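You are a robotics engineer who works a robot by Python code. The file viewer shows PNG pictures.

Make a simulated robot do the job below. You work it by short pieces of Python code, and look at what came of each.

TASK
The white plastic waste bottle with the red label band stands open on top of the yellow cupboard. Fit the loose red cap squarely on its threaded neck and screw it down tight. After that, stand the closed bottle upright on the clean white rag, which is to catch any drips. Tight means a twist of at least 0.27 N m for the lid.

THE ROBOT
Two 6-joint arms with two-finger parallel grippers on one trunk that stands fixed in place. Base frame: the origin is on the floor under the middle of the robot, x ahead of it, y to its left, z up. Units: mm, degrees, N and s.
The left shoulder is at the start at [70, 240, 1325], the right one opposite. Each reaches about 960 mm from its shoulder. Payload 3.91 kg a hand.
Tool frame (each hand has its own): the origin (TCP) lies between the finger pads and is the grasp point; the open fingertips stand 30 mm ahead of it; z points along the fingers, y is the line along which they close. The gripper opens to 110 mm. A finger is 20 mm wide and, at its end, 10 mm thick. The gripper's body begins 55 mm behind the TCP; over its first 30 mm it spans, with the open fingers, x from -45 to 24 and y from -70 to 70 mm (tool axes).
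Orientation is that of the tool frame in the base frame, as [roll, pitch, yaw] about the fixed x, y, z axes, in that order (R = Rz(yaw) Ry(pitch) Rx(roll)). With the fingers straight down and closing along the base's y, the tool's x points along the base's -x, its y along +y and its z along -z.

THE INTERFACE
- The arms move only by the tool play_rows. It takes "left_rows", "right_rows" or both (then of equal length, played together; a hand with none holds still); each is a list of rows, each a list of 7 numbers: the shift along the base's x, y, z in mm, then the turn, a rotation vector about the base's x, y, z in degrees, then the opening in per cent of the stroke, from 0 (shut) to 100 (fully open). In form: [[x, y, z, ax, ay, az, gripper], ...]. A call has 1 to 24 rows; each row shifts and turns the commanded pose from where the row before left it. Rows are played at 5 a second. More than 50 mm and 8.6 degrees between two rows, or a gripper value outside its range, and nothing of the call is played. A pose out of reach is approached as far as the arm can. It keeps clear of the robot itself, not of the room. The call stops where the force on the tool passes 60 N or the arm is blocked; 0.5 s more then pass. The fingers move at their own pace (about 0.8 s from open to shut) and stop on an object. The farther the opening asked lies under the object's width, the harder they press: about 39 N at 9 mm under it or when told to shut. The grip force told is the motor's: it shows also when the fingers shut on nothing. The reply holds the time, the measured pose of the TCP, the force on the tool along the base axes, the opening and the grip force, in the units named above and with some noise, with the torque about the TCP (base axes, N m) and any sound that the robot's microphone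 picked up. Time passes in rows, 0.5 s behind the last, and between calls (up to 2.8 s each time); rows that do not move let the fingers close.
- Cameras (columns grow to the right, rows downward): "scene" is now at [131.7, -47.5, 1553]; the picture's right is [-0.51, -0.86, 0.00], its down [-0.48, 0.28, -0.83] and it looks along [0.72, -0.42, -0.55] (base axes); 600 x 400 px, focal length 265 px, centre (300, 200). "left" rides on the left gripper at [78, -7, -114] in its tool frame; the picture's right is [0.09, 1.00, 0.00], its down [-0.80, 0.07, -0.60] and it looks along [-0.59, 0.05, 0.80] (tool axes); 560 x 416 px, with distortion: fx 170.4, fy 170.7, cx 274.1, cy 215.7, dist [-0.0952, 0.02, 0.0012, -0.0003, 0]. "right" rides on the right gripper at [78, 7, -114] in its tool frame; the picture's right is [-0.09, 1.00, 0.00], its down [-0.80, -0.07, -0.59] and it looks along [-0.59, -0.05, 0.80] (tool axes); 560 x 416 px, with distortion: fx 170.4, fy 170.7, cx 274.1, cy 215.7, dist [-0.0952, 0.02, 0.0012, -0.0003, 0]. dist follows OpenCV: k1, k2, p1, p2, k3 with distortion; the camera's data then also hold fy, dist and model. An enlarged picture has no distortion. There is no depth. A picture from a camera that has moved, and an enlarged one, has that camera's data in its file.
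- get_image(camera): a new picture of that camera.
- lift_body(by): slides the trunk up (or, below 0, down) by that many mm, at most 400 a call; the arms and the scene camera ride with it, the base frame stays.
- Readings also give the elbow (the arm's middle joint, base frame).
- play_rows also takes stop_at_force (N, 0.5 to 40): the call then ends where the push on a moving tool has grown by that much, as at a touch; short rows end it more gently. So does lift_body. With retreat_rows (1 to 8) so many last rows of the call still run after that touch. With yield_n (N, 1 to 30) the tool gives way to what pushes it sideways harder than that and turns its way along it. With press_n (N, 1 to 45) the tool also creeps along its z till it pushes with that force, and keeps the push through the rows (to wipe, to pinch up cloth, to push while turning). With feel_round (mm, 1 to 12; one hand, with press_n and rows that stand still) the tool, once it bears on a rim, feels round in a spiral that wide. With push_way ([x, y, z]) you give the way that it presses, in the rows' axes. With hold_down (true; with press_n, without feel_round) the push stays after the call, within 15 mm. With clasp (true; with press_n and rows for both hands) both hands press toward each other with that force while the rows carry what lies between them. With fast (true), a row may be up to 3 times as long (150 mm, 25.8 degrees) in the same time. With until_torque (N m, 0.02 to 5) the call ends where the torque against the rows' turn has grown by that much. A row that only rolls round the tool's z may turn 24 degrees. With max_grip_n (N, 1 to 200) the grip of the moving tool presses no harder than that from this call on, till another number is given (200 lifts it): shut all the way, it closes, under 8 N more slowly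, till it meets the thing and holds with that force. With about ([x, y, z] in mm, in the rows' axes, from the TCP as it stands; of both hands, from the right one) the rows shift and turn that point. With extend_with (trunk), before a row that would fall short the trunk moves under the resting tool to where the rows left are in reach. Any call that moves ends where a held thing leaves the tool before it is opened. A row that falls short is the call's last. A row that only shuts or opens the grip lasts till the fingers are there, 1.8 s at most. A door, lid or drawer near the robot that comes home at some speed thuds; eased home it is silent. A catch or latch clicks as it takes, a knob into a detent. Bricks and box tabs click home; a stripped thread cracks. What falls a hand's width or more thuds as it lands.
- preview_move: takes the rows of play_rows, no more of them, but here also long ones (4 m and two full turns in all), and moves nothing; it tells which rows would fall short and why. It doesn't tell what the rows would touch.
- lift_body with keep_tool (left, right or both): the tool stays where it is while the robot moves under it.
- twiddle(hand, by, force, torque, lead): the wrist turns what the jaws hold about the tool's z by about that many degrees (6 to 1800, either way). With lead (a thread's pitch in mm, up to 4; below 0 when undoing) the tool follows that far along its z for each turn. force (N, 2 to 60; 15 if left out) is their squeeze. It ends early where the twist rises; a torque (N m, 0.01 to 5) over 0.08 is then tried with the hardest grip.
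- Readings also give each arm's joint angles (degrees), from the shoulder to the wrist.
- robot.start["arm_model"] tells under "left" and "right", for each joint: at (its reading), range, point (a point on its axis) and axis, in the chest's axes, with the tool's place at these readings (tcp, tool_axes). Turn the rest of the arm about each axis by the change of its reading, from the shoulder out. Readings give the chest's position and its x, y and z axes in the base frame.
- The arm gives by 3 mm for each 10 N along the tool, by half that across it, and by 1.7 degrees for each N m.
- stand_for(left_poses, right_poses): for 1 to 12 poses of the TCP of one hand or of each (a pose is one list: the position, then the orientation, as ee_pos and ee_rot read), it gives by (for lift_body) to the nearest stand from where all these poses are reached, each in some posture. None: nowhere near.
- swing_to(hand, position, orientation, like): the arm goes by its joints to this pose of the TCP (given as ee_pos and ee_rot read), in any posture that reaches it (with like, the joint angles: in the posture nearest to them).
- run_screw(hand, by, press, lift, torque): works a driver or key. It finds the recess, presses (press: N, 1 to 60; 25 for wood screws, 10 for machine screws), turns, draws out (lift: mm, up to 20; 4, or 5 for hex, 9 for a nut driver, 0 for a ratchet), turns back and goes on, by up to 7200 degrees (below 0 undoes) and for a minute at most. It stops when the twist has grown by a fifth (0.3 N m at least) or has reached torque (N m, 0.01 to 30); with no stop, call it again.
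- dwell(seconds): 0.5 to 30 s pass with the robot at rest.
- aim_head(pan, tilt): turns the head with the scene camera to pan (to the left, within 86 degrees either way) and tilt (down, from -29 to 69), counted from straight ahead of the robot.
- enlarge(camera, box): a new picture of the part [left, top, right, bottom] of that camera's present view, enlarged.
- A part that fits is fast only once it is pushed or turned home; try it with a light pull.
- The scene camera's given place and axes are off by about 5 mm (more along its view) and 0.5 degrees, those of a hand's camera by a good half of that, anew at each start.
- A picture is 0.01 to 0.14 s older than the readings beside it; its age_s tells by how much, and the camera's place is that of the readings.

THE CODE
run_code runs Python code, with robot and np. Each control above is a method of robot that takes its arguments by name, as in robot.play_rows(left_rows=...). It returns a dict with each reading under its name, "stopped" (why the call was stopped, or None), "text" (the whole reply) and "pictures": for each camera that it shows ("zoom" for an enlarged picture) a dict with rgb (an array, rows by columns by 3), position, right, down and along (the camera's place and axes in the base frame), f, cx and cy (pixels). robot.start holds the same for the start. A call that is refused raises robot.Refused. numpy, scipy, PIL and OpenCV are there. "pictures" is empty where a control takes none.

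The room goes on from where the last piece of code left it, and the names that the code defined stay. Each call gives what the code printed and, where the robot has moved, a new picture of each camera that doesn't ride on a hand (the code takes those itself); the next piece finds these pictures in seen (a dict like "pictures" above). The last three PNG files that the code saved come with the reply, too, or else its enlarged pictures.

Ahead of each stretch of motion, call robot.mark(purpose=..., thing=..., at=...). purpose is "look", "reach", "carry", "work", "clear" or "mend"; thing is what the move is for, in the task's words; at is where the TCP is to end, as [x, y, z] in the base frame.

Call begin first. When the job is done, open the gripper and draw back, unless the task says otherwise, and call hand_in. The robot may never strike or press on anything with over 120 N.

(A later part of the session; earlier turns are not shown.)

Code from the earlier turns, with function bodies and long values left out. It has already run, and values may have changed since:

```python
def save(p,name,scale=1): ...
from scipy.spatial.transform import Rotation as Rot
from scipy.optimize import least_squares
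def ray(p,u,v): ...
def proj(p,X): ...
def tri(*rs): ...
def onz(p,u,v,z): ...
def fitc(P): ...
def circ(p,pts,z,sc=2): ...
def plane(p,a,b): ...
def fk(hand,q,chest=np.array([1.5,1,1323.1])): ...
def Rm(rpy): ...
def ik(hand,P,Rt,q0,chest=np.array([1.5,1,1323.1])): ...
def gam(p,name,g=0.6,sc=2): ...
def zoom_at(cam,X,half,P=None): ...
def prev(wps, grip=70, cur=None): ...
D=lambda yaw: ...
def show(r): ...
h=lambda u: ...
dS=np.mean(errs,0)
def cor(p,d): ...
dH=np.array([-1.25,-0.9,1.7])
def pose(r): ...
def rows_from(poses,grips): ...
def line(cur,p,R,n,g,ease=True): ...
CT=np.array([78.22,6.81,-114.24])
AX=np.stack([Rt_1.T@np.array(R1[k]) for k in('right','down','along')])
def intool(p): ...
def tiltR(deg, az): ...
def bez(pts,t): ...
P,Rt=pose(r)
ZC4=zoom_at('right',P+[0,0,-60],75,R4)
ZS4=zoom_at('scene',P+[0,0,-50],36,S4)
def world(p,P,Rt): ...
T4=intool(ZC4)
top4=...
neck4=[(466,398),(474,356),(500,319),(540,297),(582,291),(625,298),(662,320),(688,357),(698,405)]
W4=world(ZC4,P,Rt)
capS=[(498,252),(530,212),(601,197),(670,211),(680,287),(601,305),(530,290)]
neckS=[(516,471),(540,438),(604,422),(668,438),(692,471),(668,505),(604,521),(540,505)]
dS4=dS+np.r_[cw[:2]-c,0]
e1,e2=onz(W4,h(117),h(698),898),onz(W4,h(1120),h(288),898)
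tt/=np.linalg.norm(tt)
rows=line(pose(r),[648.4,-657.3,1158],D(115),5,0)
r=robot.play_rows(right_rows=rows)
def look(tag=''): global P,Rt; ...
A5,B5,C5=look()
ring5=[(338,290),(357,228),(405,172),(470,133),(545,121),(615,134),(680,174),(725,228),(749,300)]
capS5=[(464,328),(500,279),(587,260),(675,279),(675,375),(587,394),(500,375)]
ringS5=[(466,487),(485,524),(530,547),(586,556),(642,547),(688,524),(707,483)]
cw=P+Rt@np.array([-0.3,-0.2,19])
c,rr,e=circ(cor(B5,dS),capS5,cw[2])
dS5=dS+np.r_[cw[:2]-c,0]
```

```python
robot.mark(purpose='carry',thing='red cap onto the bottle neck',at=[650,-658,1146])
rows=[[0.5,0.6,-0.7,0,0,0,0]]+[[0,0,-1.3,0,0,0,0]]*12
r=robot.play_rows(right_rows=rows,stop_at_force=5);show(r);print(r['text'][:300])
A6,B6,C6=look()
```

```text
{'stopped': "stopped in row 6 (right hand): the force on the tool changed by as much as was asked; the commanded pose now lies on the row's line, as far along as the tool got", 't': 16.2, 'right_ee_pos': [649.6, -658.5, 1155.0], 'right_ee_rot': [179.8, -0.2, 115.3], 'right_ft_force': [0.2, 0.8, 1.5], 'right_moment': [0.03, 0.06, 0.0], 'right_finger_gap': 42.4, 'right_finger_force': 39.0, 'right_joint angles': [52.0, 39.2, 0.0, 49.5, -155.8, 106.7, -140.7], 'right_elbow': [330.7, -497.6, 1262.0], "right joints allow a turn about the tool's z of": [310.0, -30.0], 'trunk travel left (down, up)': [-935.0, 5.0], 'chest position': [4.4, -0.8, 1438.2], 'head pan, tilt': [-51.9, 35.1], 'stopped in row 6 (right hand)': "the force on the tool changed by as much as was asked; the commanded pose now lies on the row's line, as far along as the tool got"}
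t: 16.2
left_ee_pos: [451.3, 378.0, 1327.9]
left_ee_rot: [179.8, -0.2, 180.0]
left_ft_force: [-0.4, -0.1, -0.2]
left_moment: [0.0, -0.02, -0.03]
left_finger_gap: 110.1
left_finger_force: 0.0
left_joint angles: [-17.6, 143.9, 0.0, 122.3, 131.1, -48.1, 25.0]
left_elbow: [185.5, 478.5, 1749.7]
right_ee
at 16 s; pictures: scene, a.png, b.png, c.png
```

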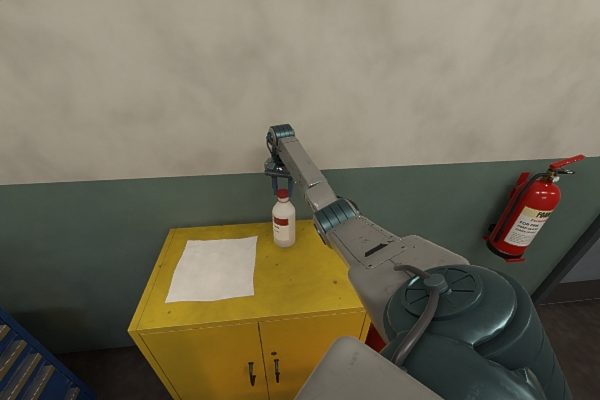

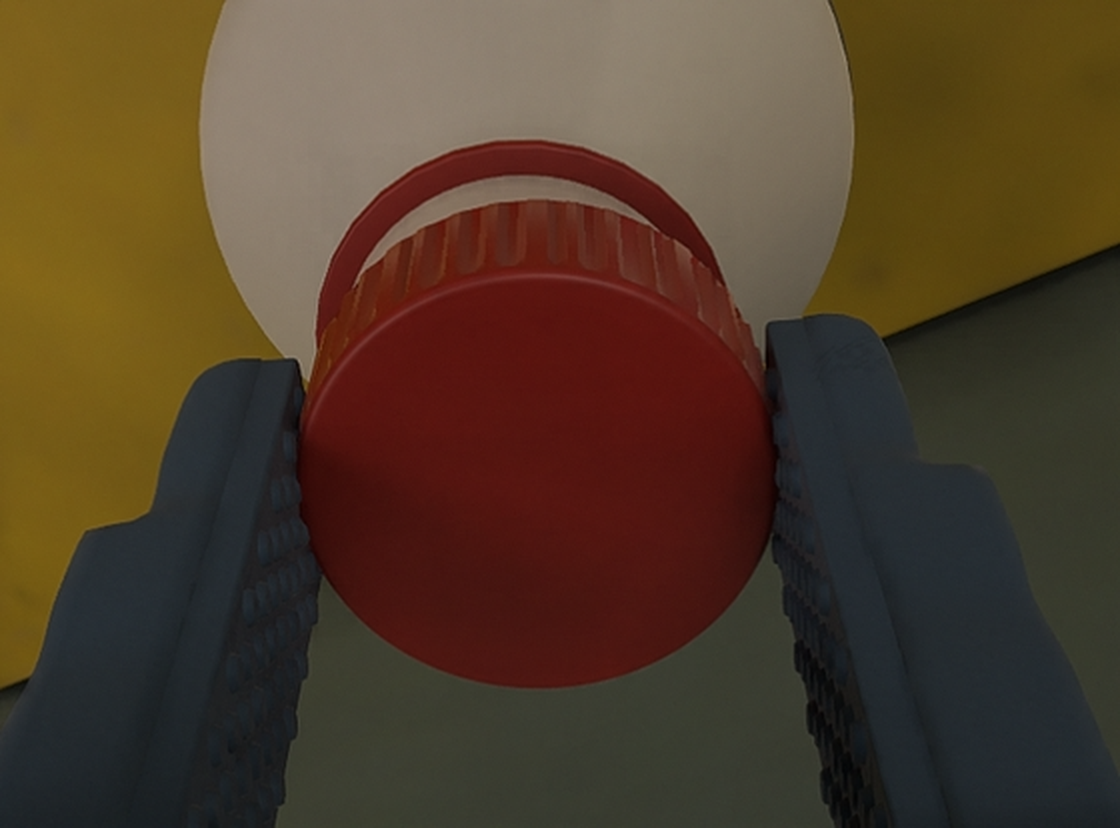

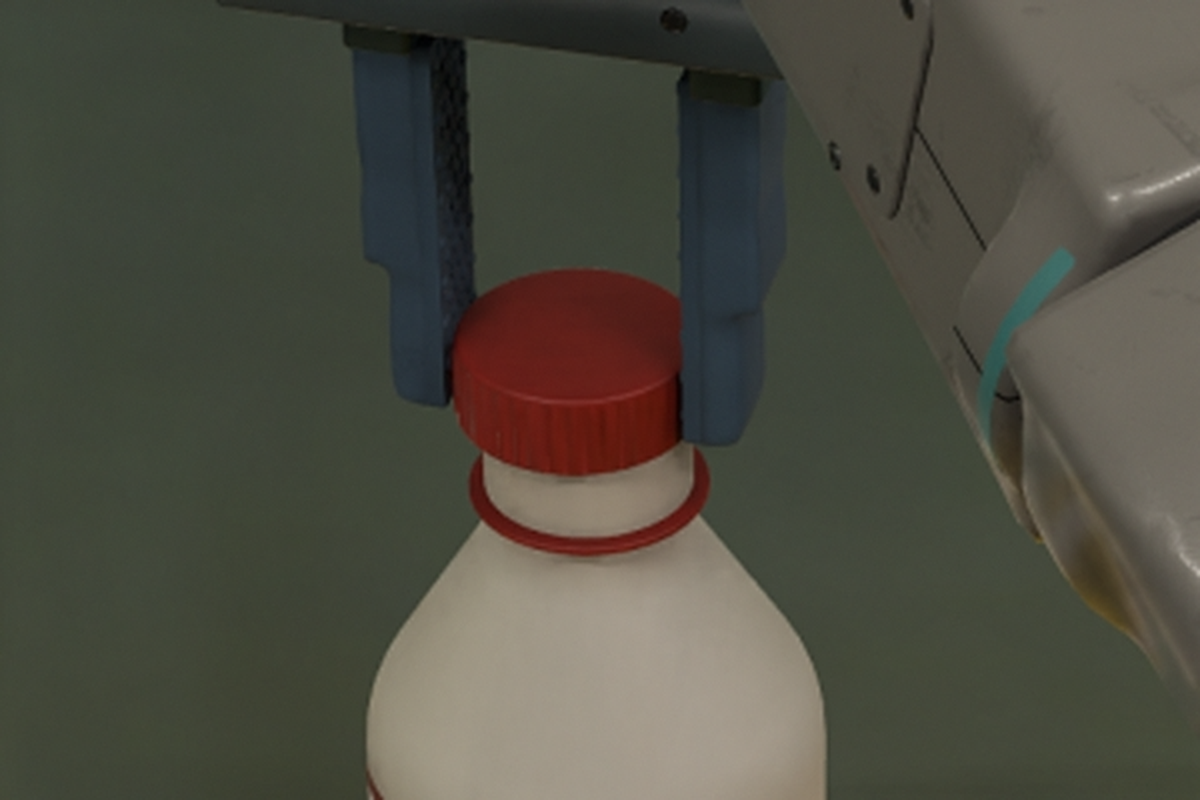

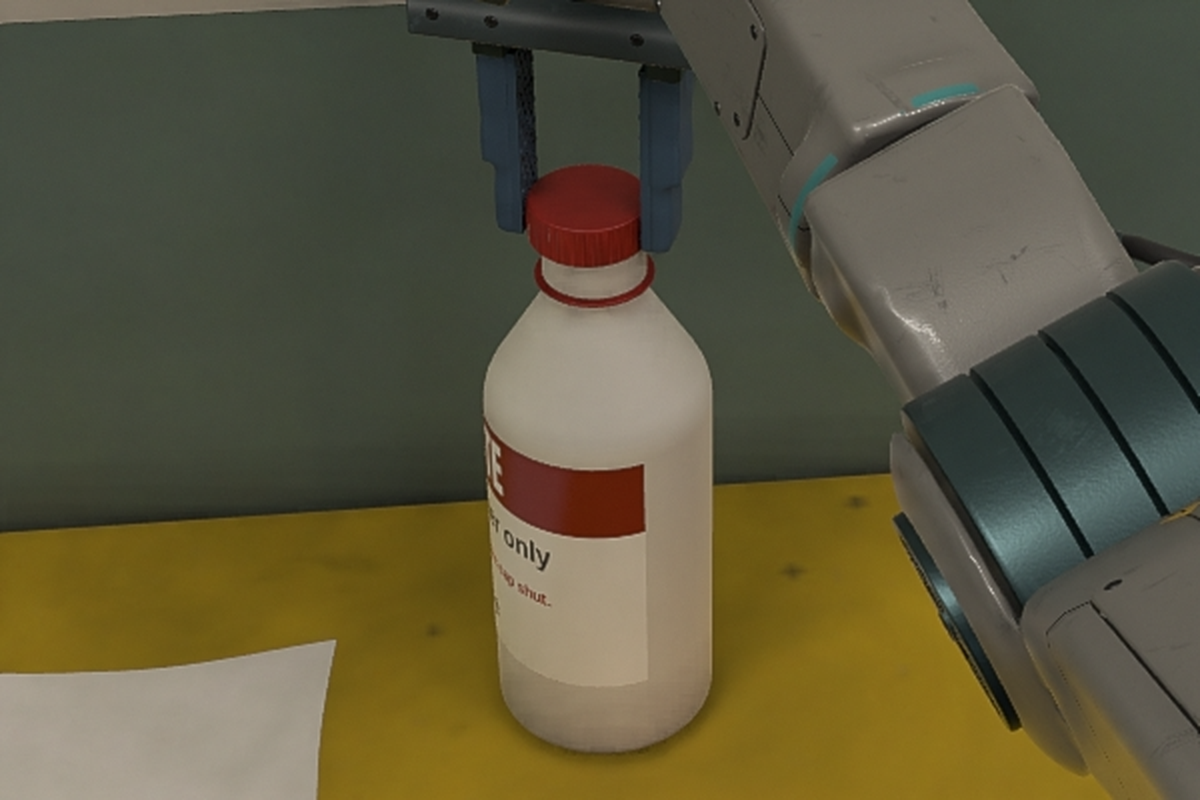

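```python
print(A5['position'],A6['position'],ZC4['position'])
def truetcp(p):
    Rw=np.stack([p['right'],p['down'],p['along']]).T@AX
    return np.array(p['position'])-Rw@CT,Rw
for p in (ZC4,A5,A6):
    a,b=truetcp(p);print(a,Rot.from_matrix(b).as_euler('xyz',degrees=True))
ring6=[(317,320),(338,248),(387,191),(452,153),(527,140),(597,153),(662,193),(707,248)]
capS6=[(u-10.5,v+9) for u,v in capS5];ringS6=[(u+3,v) for u,v in ringS5]
cw=P+Rt@np.array([-0.5,-0.15,19]);print('cap world',cw)
c,rr,e=circ(cor(B6,dS),capS6,cw[2]);dS6=dS+np.r_[cw[:2]-c,0]
for z in (1101,1103,1105,1107):print(z,circ(world(A6,P,Rt),ring6,z)[:2],circ(cor(B6,dS6),ringS6,z)[:2])
```

```text
[ 621.4 -585.4 1271.9] [ 621.8 -582.3 1268.3] [ 620.  -585.1 1310.4]
[ 647.87 -658.62 1196.23] [179.69   0.08 115.29]
[ 649.09 -659.06 1157.77] [179.79   0.1  115.26]
[ 649.54 -655.77 1154.07] [179.76   0.03 115.31]
cap world [ 649.71 -658.93 1136.  ]
1101 (array([ 648.94, -661.04]), np.float64(22.05)) (array([ 650.33, -661.79]), np.float64(22.25))
1103 (array([ 648.62, -660.15]), np.float64(21.79)) (array([ 648.4 , -659.67]), np.float64(22.17))
1105 (array([ 648.29, -659.26]), np.float64(21.52)) (array([ 646.48, -657.56]), np.float64(22.09))
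1107 (array([ 647.97, -658.37]), np.float64(21.26)) (array([ 644.55, -655.44]), np.float64(22.01))
at 16 s; pictures: none, as the robot has not moved
```

```python
r=robot.play_rows(right_rows=[[-0.3,-0.5,0.5,0,0,0,0],[-0.5,-0.9,0,0,0,0,0]]);show(r)
A7,B7,C7=look();print(truetcp(A7)[0])
```

```text
{'stopped': None, 't': 16.9, 'right_ee_pos': [647.9, -657.2, 1154.7], 'right_ee_rot': [179.8, -0.2, 115.3], 'right_ft_force': [0.2, 0.1, -0.1], 'right_moment': [-0.02, 0.0, 0.02], 'right_finger_gap': 42.4, 'right_finger_force': 39.3, 'right_joint angles': [51.8, 39.4, 0.0, 49.8, -155.5, 106.7, -140.6], 'right_elbow': [331.5, -501.7, 1257.3], "right joints allow a turn about the tool's z of": [310.0, -30.0], 'trunk travel left (down, up)': [-935.0, 5.0], 'chest position': [4.8, -1.4, 1438.2], 'head pan, tilt': [-51.9, 35.1]}
[ 647.76 -658.63 1155.57]
at 17 s; pictures: scene, a.png, b.png, c.png
```

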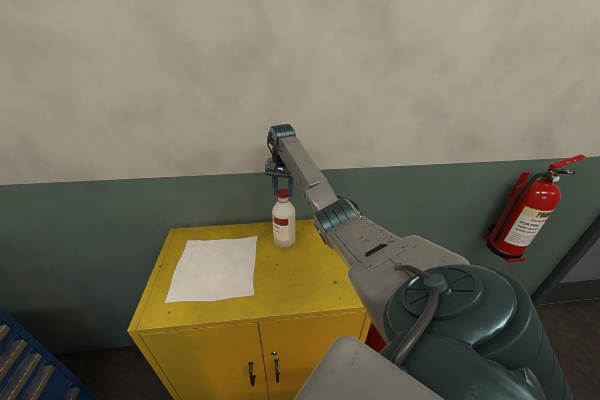

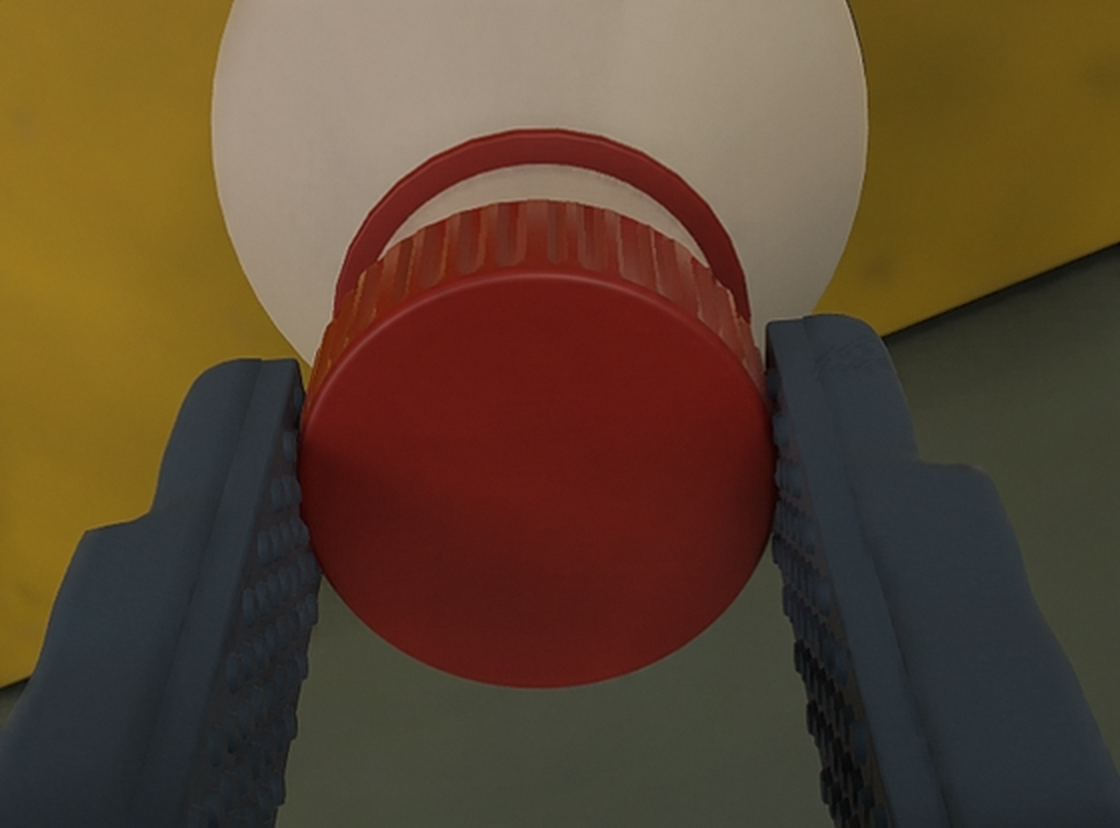

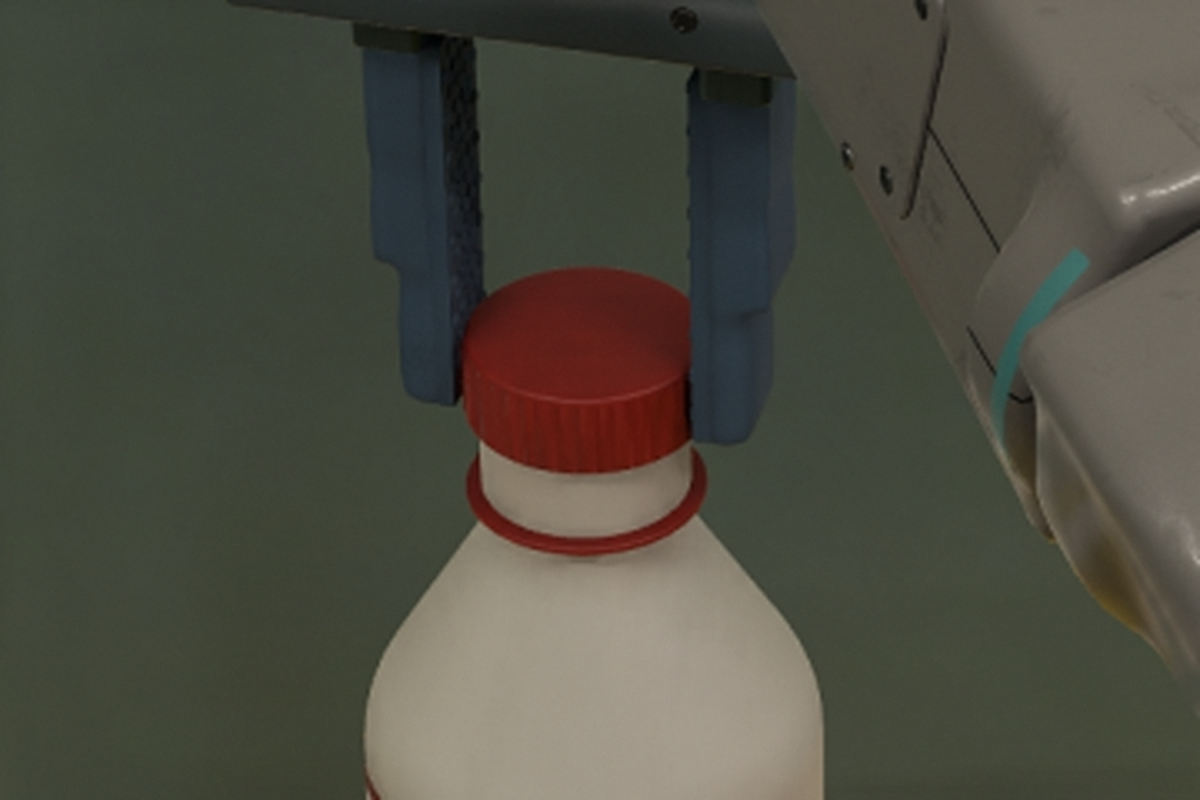

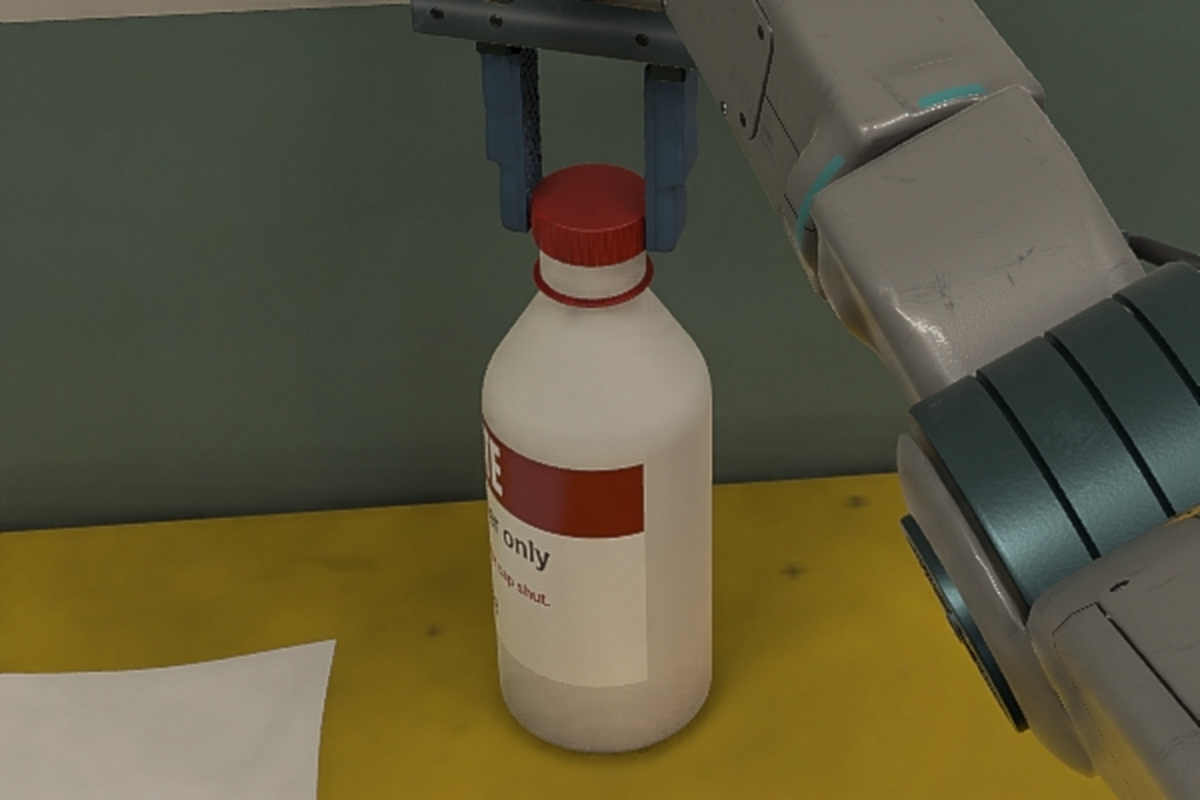

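```python
from scipy.ndimage import map_coordinates,gaussian_filter
def refine(p,pts,cen,mode='red',w=3):
    im=np.asarray(p['rgb']).astype(float)
    F=(im[...,1]) if mode!='red' else -(im[...,0]-im[...,1])
    F=gaussian_filter(F,0.6);out=[]
    for u,v in pts:
        a=np.array([h(u),h(v)]);n=np.array([u-cen[0],(v-cen[1])*cen[2]],float);n/=np.linalg.norm(n);t=np.array([-n[1],n[0]])
        ss=np.arange(-w,w+.01,.1)
        pr=np.mean([map_coordinates(F,[(a[1]+k*t[1]+ss*n[1]),(a[0]+k*t[0]+ss*n[0])],order=3) for k in(-2,-1,0,1,2)],0)
        g=np.gradient(pr)*(-1 if mode=='white' else 1);b=a+n*ss[np.argmax(g)];out.append((b+.5)*2-.5)
    return out
def torus(p,pts,z,rm):
    rs=[ray(p,h(u),h(v)) for u,v in pts];c,R_,_=circ(p,pts,z);th=np.linspace(0,2*np.pi,3000)
    def f(x):
        Q=np.c_[x[0]+x[2]*np.cos(th),x[1]+x[2]*np.sin(th),np.full_like(th,z)]
        return [np.linalg.norm(np.cross(Q-o,d),axis=1).min()-rm for o,d in rs]
    s_=least_squares(f,[*c,R_-rm*1.3],diff_step=1e-5);return s_.x,np.abs(s_.fun).max().round(2)
capH=[(330,378),(420,298),(538,268),(660,298),(745,375),(750,580),(660,660),(540,688),(420,660),(332,585)]
def offset(A,Bs,ringH,cH,capS_,cS,ringS_,cR,capH=capH,cc=(539,478,1.2)):
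    P0=np.array([649,-658,1155.]);Wd=world(A,P0,Rt)
    ch=capH[:len(capH)//2]+refine(A,capH[len(capH)//2:],cc)
    x,e=torus(Wd,ch,1135.2,0.7);print('capH',x,e)
    cs=refine(Bs,capS_[:4],cS)+capS_[4:]
    y,e=torus(cor(Bs,dS),cs,1135.2,0.7);print('capS',y,e)
    Bc=cor(Bs,dS+np.r_[x[:2]-y[:2],0])
    rh=refine(A,ringH,cH);rs_=refine(Bs,ringS_,cR)
    for z in (1101,1102,1103,1104):
        a,e1=torus(Wd,rh,z,1.1);b,e2=torus(Bc,rs_,z,1.1);print(z,a-np.r_[x[:2],0],e1,b-np.r_[x[:2],0],e2)
print('5');offset(A5,B5,ring5,(544,310,1.1),capS5,(587,327,3),ringS5,(586,485,3))
ring7=[(337,297),(356,235),(404,179),(469,141),(544,128),(615,141),(680,181),(725,235),(749,307)]
print('7');offset(A7,B7,ring7,(544,317,1.1),[(u-1,v+7.5) for u,v in capS5],(586,335,3),ringS5,(586,485,3))
```

```text
5
capH [ 649.28 -658.94   20.98] 0.14
capS [ 654.52 -664.49   21.26] 0.5
1101 [ 0.32  0.95 21.02] 0.05 [ 0.47  1.24 21.14] 0.06
1102 [ 0.15  1.37 20.89] 0.05 [-0.49  2.29 21.1 ] 0.06
1103 [-0.02  1.8  20.75] 0.05 [-1.46  3.35 21.06] 0.06
1104 [-0.19  2.23 20.62] 0.05 [-2.42  4.41 21.02] 0.06
7
capH [ 649.28 -658.94   20.98] 0.14
capS [ 653.01 -662.43   21.15] 0.5
1101 [ 0.57 -0.06 21.25] 0.05 [ 2.07 -0.87 21.14] 0.11
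1102 [ 0.39  0.37 21.12] 0.05 [ 1.11  0.19 21.1 ] 0.11
1103 [ 0.22  0.81 20.98] 0.05 [ 0.14  1.24 21.06] 0.11
1104 [ 0.05  1.24 20.85] 0.05 [-0.82  2.3  21.02] 0.11
at 17 s; pictures: none, as the robot has not moved
```

```python
rows=[[0.1,0.2,-1.3,0,0,0,0]]+[[0,0,-1.3,0,0,0,0]]*12
r=robot.play_rows(right_rows=rows,stop_at_force=6);show(r)
A8,B8,C8=look();print(truetcp(A8)[0])
```

```text
{'stopped': "stopped in row 12 (right hand): the force on the tool changed by as much as was asked; the commanded pose now lies on the row's line, as far along as the tool got", 't': 19.8, 'right_ee_pos': [649.8, -657.9, 1145.6], 'right_ee_rot': [179.7, -0.1, 115.3], 'right_ft_force': [0.5, -0.2, 2.6], 'right_moment': [0.0, -0.05, 0.04], 'right_finger_gap': 42.4, 'right_finger_force': 39.1, 'right_joint angles': [51.6, 39.1, 0.0, 48.8, -155.7, 105.5, -140.8], 'right_elbow': [333.4, -500.7, 1258.5], "right joints allow a turn about the tool's z of": [310.0, -30.0], 'trunk travel left (down, up)': [-935.0, 5.0], 'chest position': [4.6, -1.0, 1438.2], 'head pan, tilt': [-51.9, 35.1], 'stopped in row 12 (right hand)': "the force on the tool changed by as much as was asked; the commanded pose now lies on the row's line, as far along as the tool got"}
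[ 651.36 -658.07 1145.24]
at 20 s; pictures: scene, a.png, b.png, c.png
```

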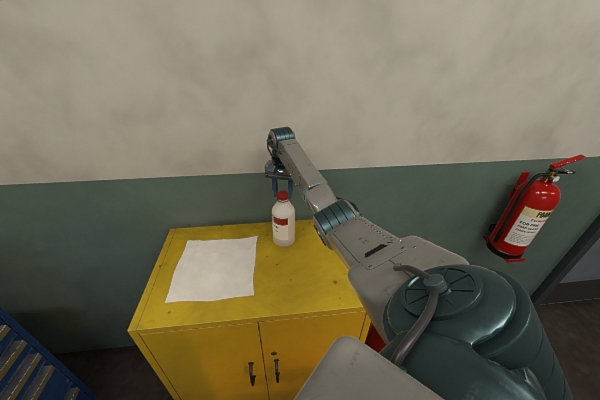

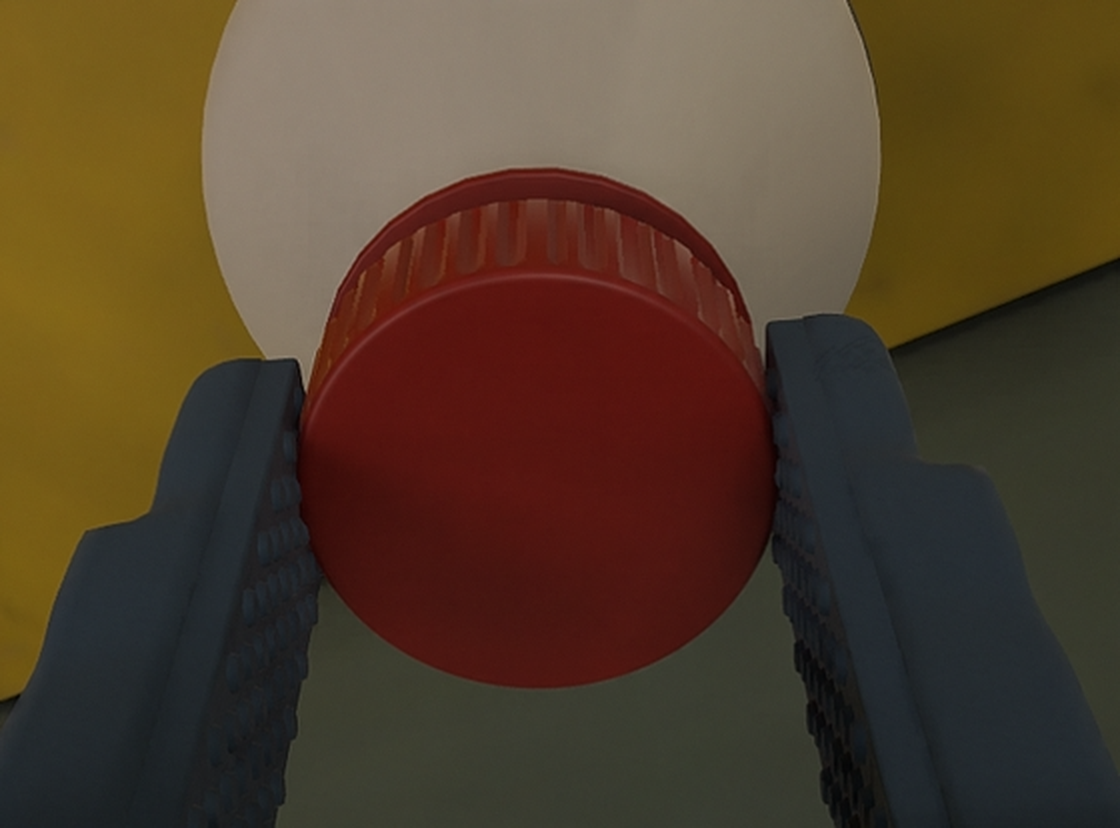

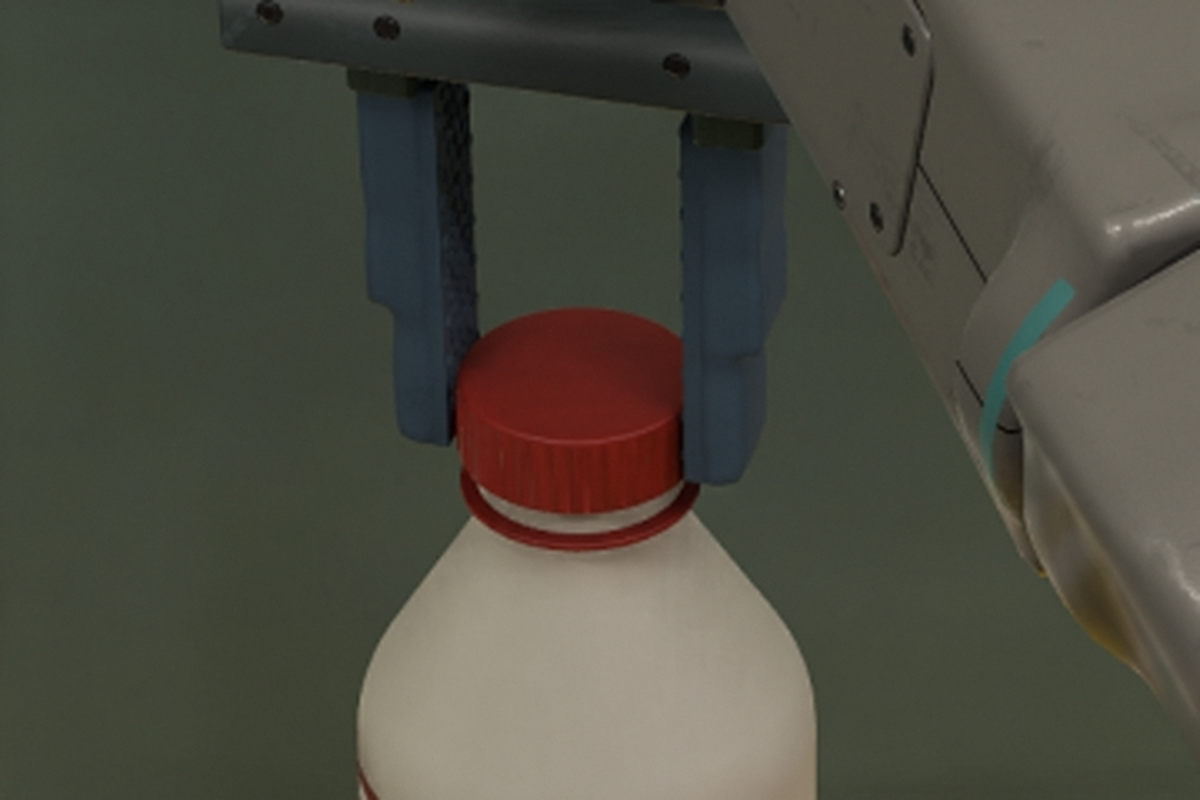

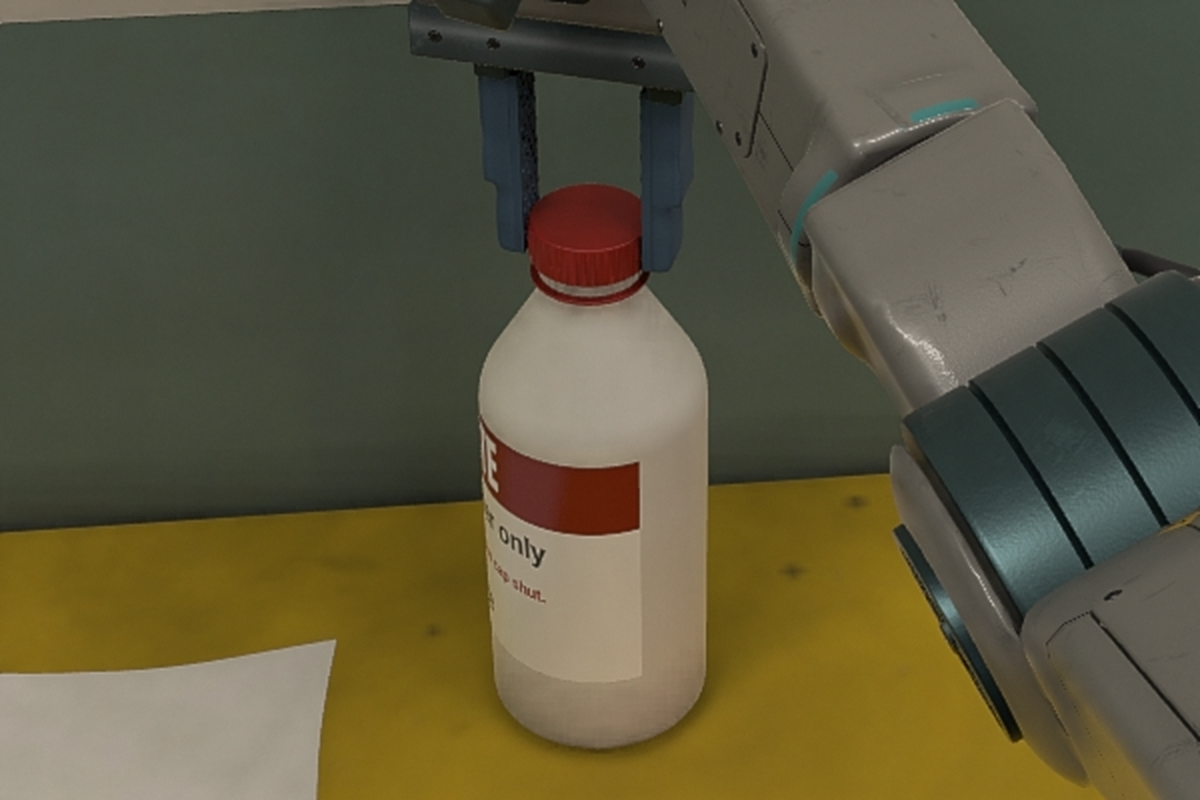

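```python
robot.mark(purpose='work',thing='screw the red cap down',at=[650,-658,1142])
rows=[[0,0,0,0,0,0,0]]+[[0,0,0,0,0,-6,0]]+[[0,0,0,0,0,-12.3,0]]*22
print(robot.preview_move(right_rows=rows)['text'])
r=robot.play_rows(right_rows=rows,press_n=18,until_torque=0.3);show(r)
A9,B9,C9=look()
```

```text
every row is in reach
{'stopped': None, 't': 25.1, 'right_ee_pos': [648.9, -657.0, 1142.6], 'right_ee_rot': [-179.8, -0.2, -161.1], 'right_ft_force': [-1.4, -1.0, 16.6], 'right_moment': [-0.19, 0.26, 0.13], 'right_finger_gap': 42.4, 'right_finger_force': 39.0, 'right_joint angles': [51.9, 38.8, 0.0, 47.5, -156.5, 104.7, 135.1], 'right_elbow': [334.1, -496.4, 1256.8], "right joints allow a turn about the tool's z of": [30.0, -300.0], 'trunk travel left (down, up)': [-935.0, 5.0], 'chest position': [1.6, 3.0, 1438.9], 'head pan, tilt': [-51.9, 35.1]}
at 25 s; pictures: scene, a.png, b.png, c.png
```

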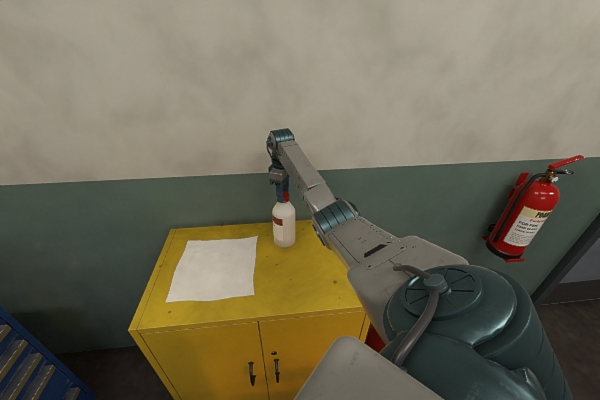

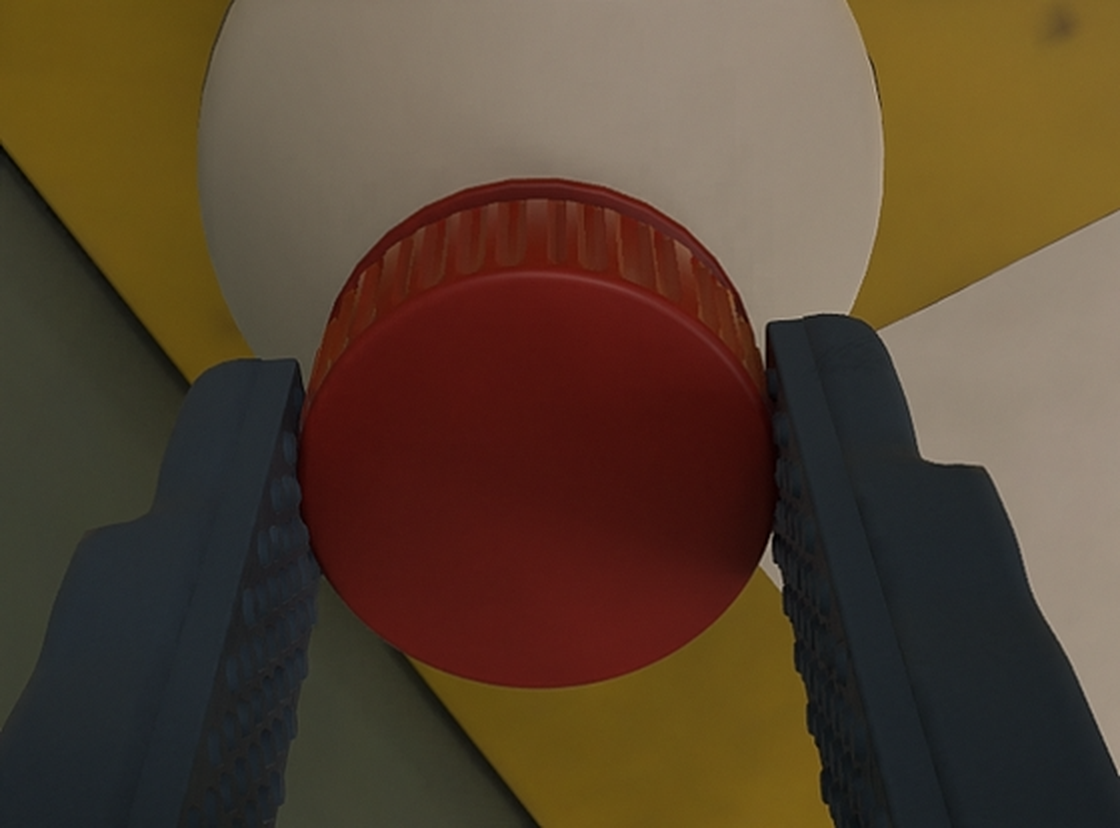

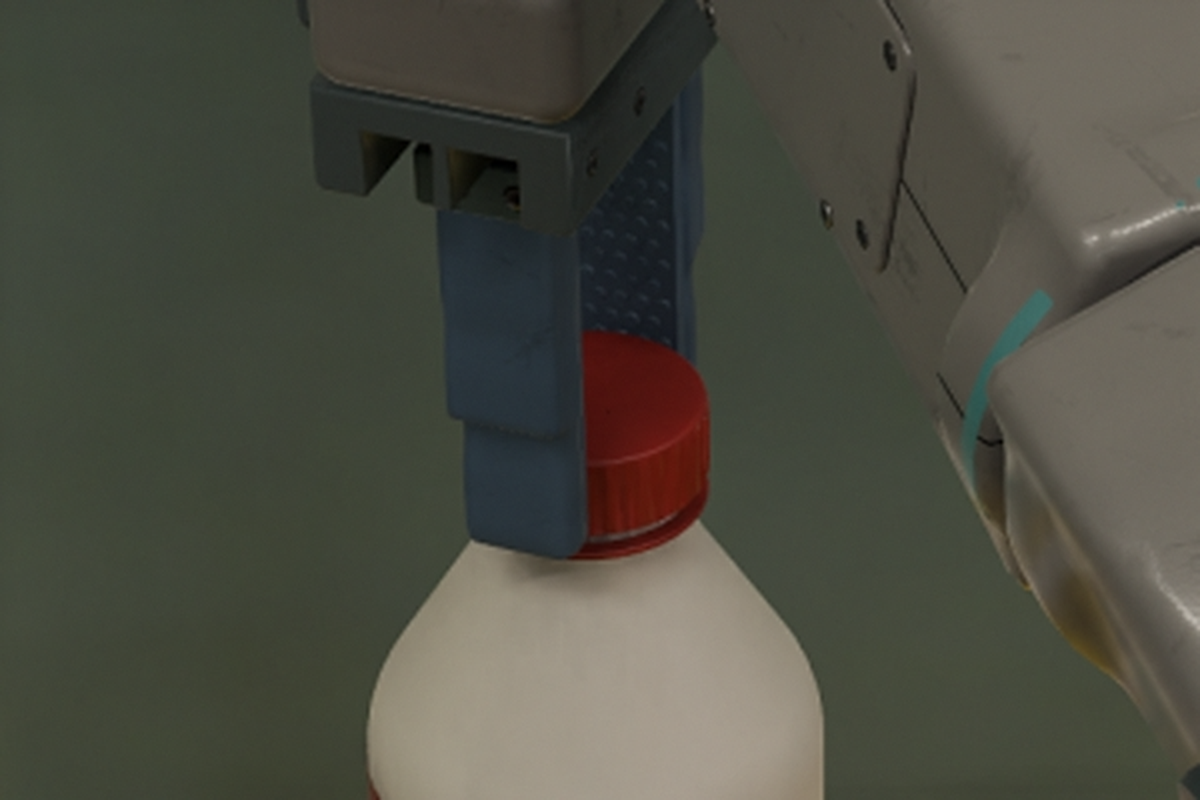

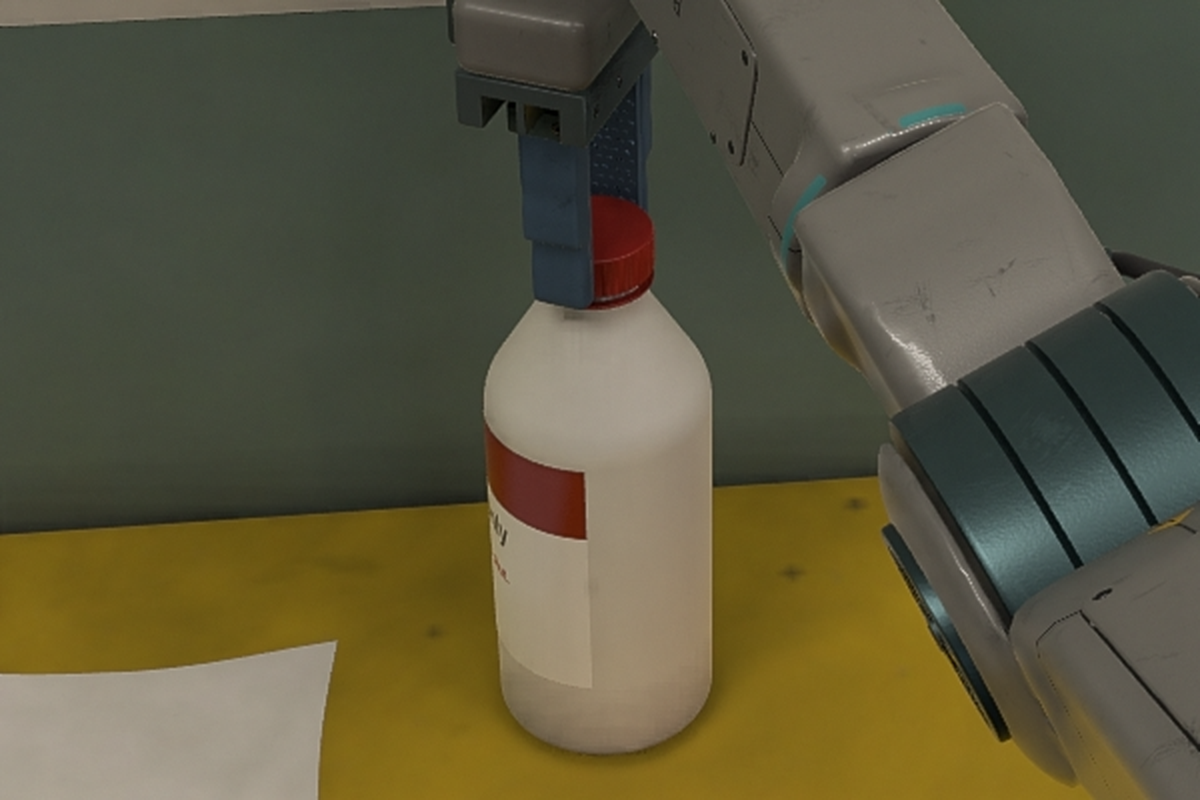

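```python
rows=[[0,0,0,0,0,0,0]]*3+[[0,0,0,0,0,-2,0]]*6
r=robot.play_rows(right_rows=rows,press_n=36,until_torque=0.32);show(r)
A10,B10,C10=look()
```

```text
{'stopped': None, 't': 27.4, 'right_ee_pos': [647.7, -655.4, 1141.6], 'right_ee_rot': [-179.5, 0.0, -172.9], 'right_ft_force': [-1.0, -0.9, 35.3], 'right_moment': [0.09, 0.35, 0.28], 'right_finger_gap': 42.4, 'right_finger_force': 38.6, 'right_joint angles': [52.1, 38.5, 0.0, 46.5, -157.0, 103.8, 146.6], 'right_elbow': [336.7, -496.1, 1260.0], "right joints allow a turn about the tool's z of": [20.0, -320.0], 'trunk travel left (down, up)': [-935.0, 5.0], 'chest position': [-3.4, 5.4, 1440.0], 'head pan, tilt': [-51.9, 35.1]}
at 27 s; pictures: scene, a.png, b.png, c.png
```

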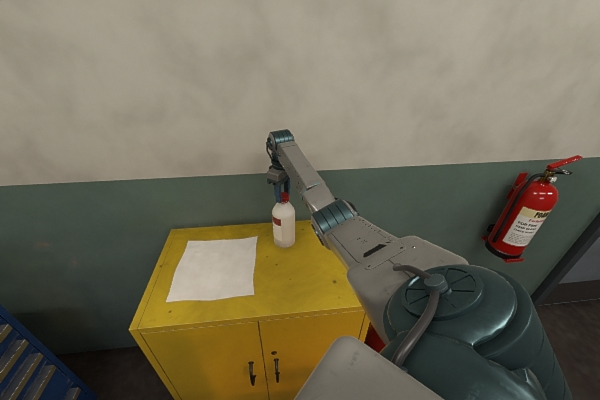

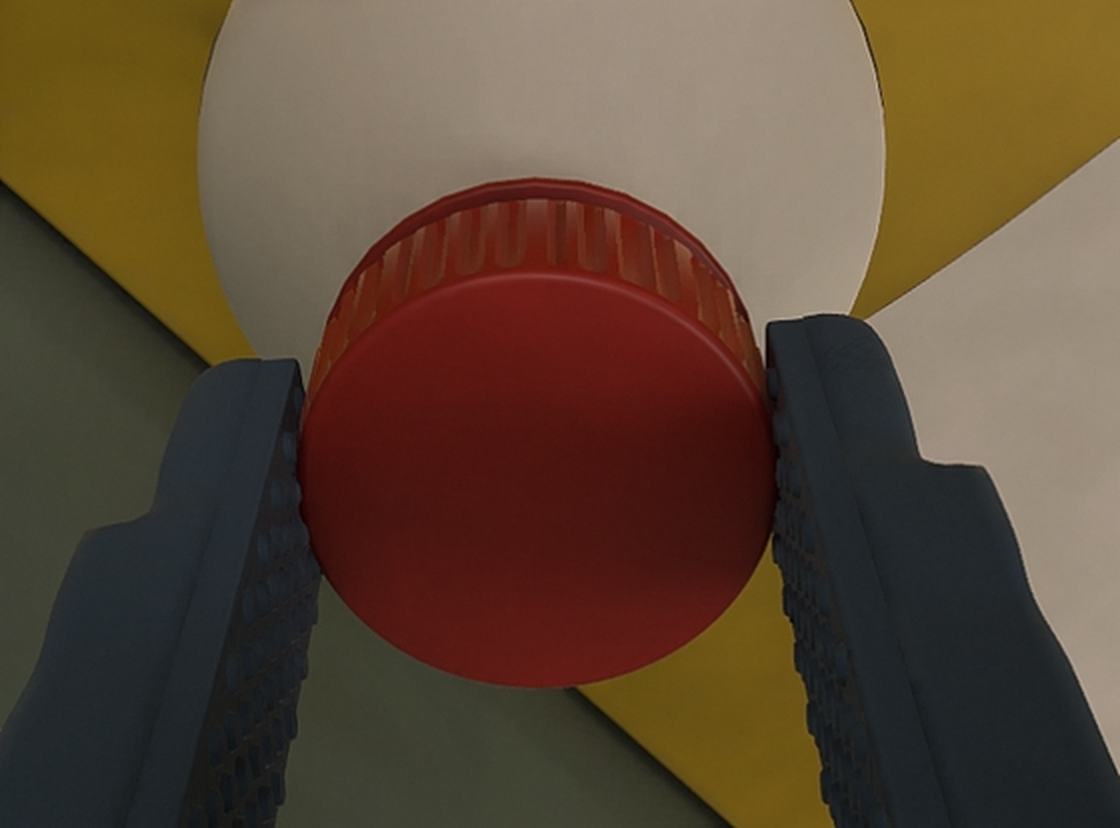

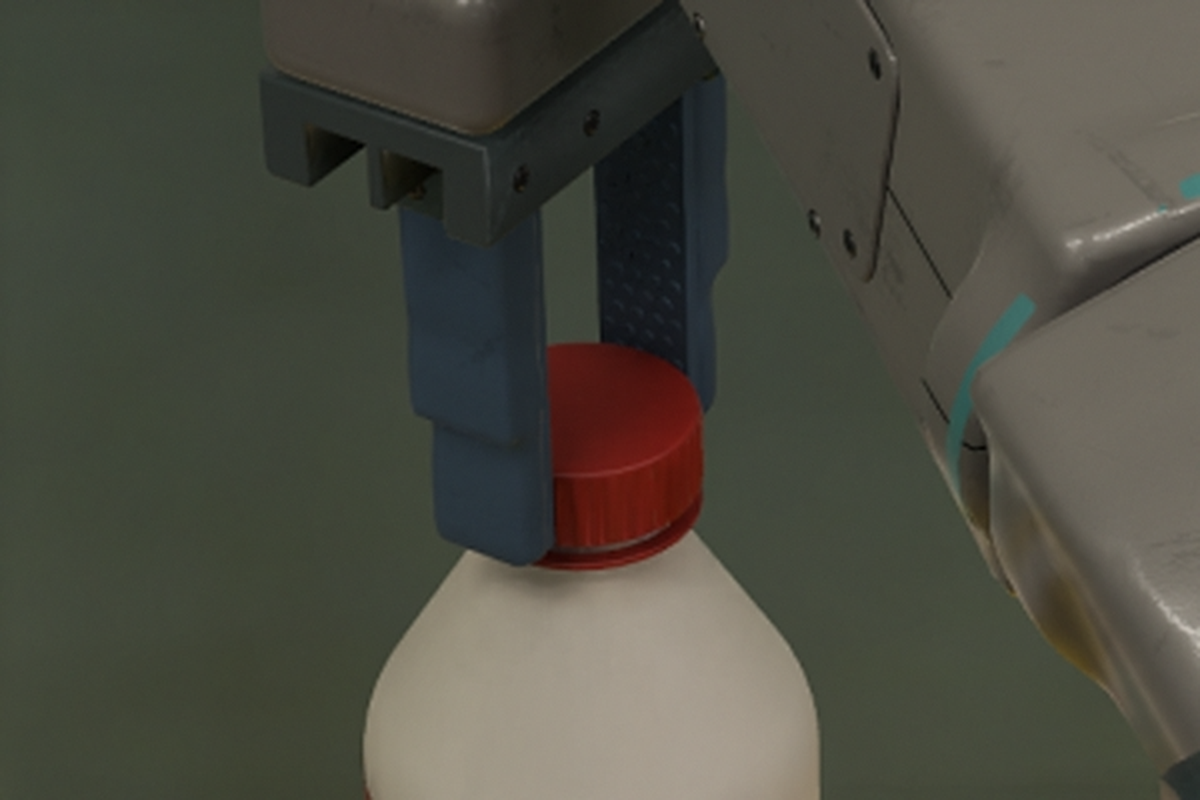

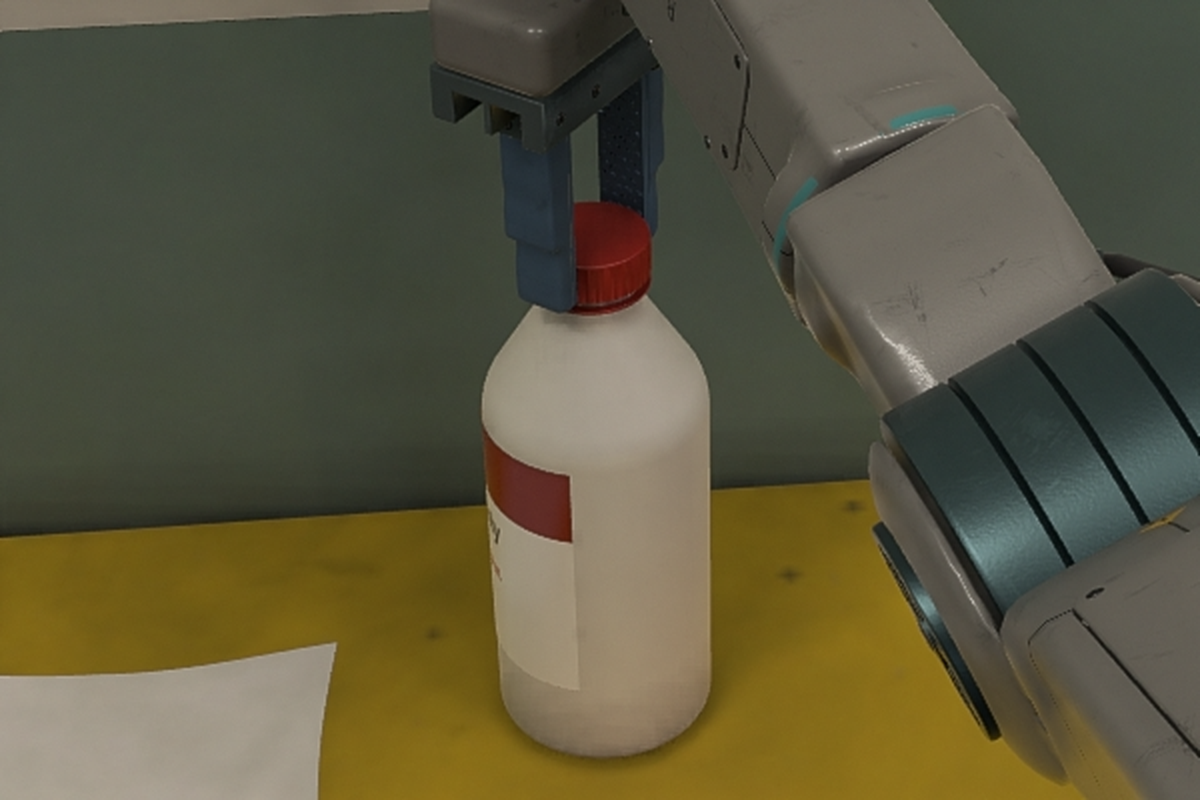

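```python
r=robot.dwell(seconds=0.5);show(r)
CH=np.array([4.6,-1,1438.2])
def G(yaw,tilt): return tiltR(tilt,yaw+180)@D(yaw)
gp=np.array([0,0,24.5])
q=r['right_joint angles']
for c,yaw in [([650,-658,1118],-135),([650,-658,1118],-150),([650,-658,1143],-150),([690,-590,1148],-140),([725,-500,1148],-128),([758,-408,1143],-115),([758,-408,1119],-115),([758,-408,1165],-115)]:
    R=G(yaw,12);q,e=ik('right',np.array(c)-R@gp,R,q,CH);print(c,yaw,q,round(e,1))
```

```text
{'stopped': None, 't': 27.9, 'right_ee_pos': [647.7, -655.3, 1141.6], 'right_ee_rot': [-179.5, 0.1, -173.0], 'right_ft_force': [-1.8, -1.2, 34.9], 'right_mean force': [-1.72, -1.27, 35.73], 'right_moment': [0.14, 0.34, 0.14], 'right_finger_gap': 42.4, 'right_finger_force': 38.9, 'right_joint angles': [52.1, 38.5, 0.0, 46.6, -157.0, 103.8, 146.8], 'right_elbow': [336.9, -494.0, 1259.1], 'trunk travel left (down, up)': [-935.0, 5.0], 'chest position': [-3.4, 5.4, 1440.1], 'head pan, tilt': [-51.9, 35.1]}
[650, -658, 1118] -135 [  48.01   43.04    0.     49.68 -140.27  100.66  110.41] 0.0
[650, -658, 1118] -150 [  45.26   43.61    0.     53.97 -139.77   98.95  127.2 ] 0.0
[650, -658, 1143] -150 [  46.89   44.15    0.     55.25 -139.87  101.62  127.85] 0.0
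[690, -590, 1148] -140 [  50.69   36.92    0.     55.59 -145.16  104.63  122.05] 0.0
[725, -500, 1148] -128 [  52.9    28.27    0.     57.05 -150.33  107.59  115.85] 0.0
[758, -408, 1143] -115 [  55.97   19.08    0.     54.26 -156.36  108.26  107.37] 0.0
[758, -408, 1119] -115 [  54.56   18.9     0.     53.03 -156.42  105.72  106.76] 0.0
[758, -408, 1165] -115 [  57.41   19.22   -0.     55.11 -156.36  110.47  107.86] 0.0
at 28 s; pictures: scene
```

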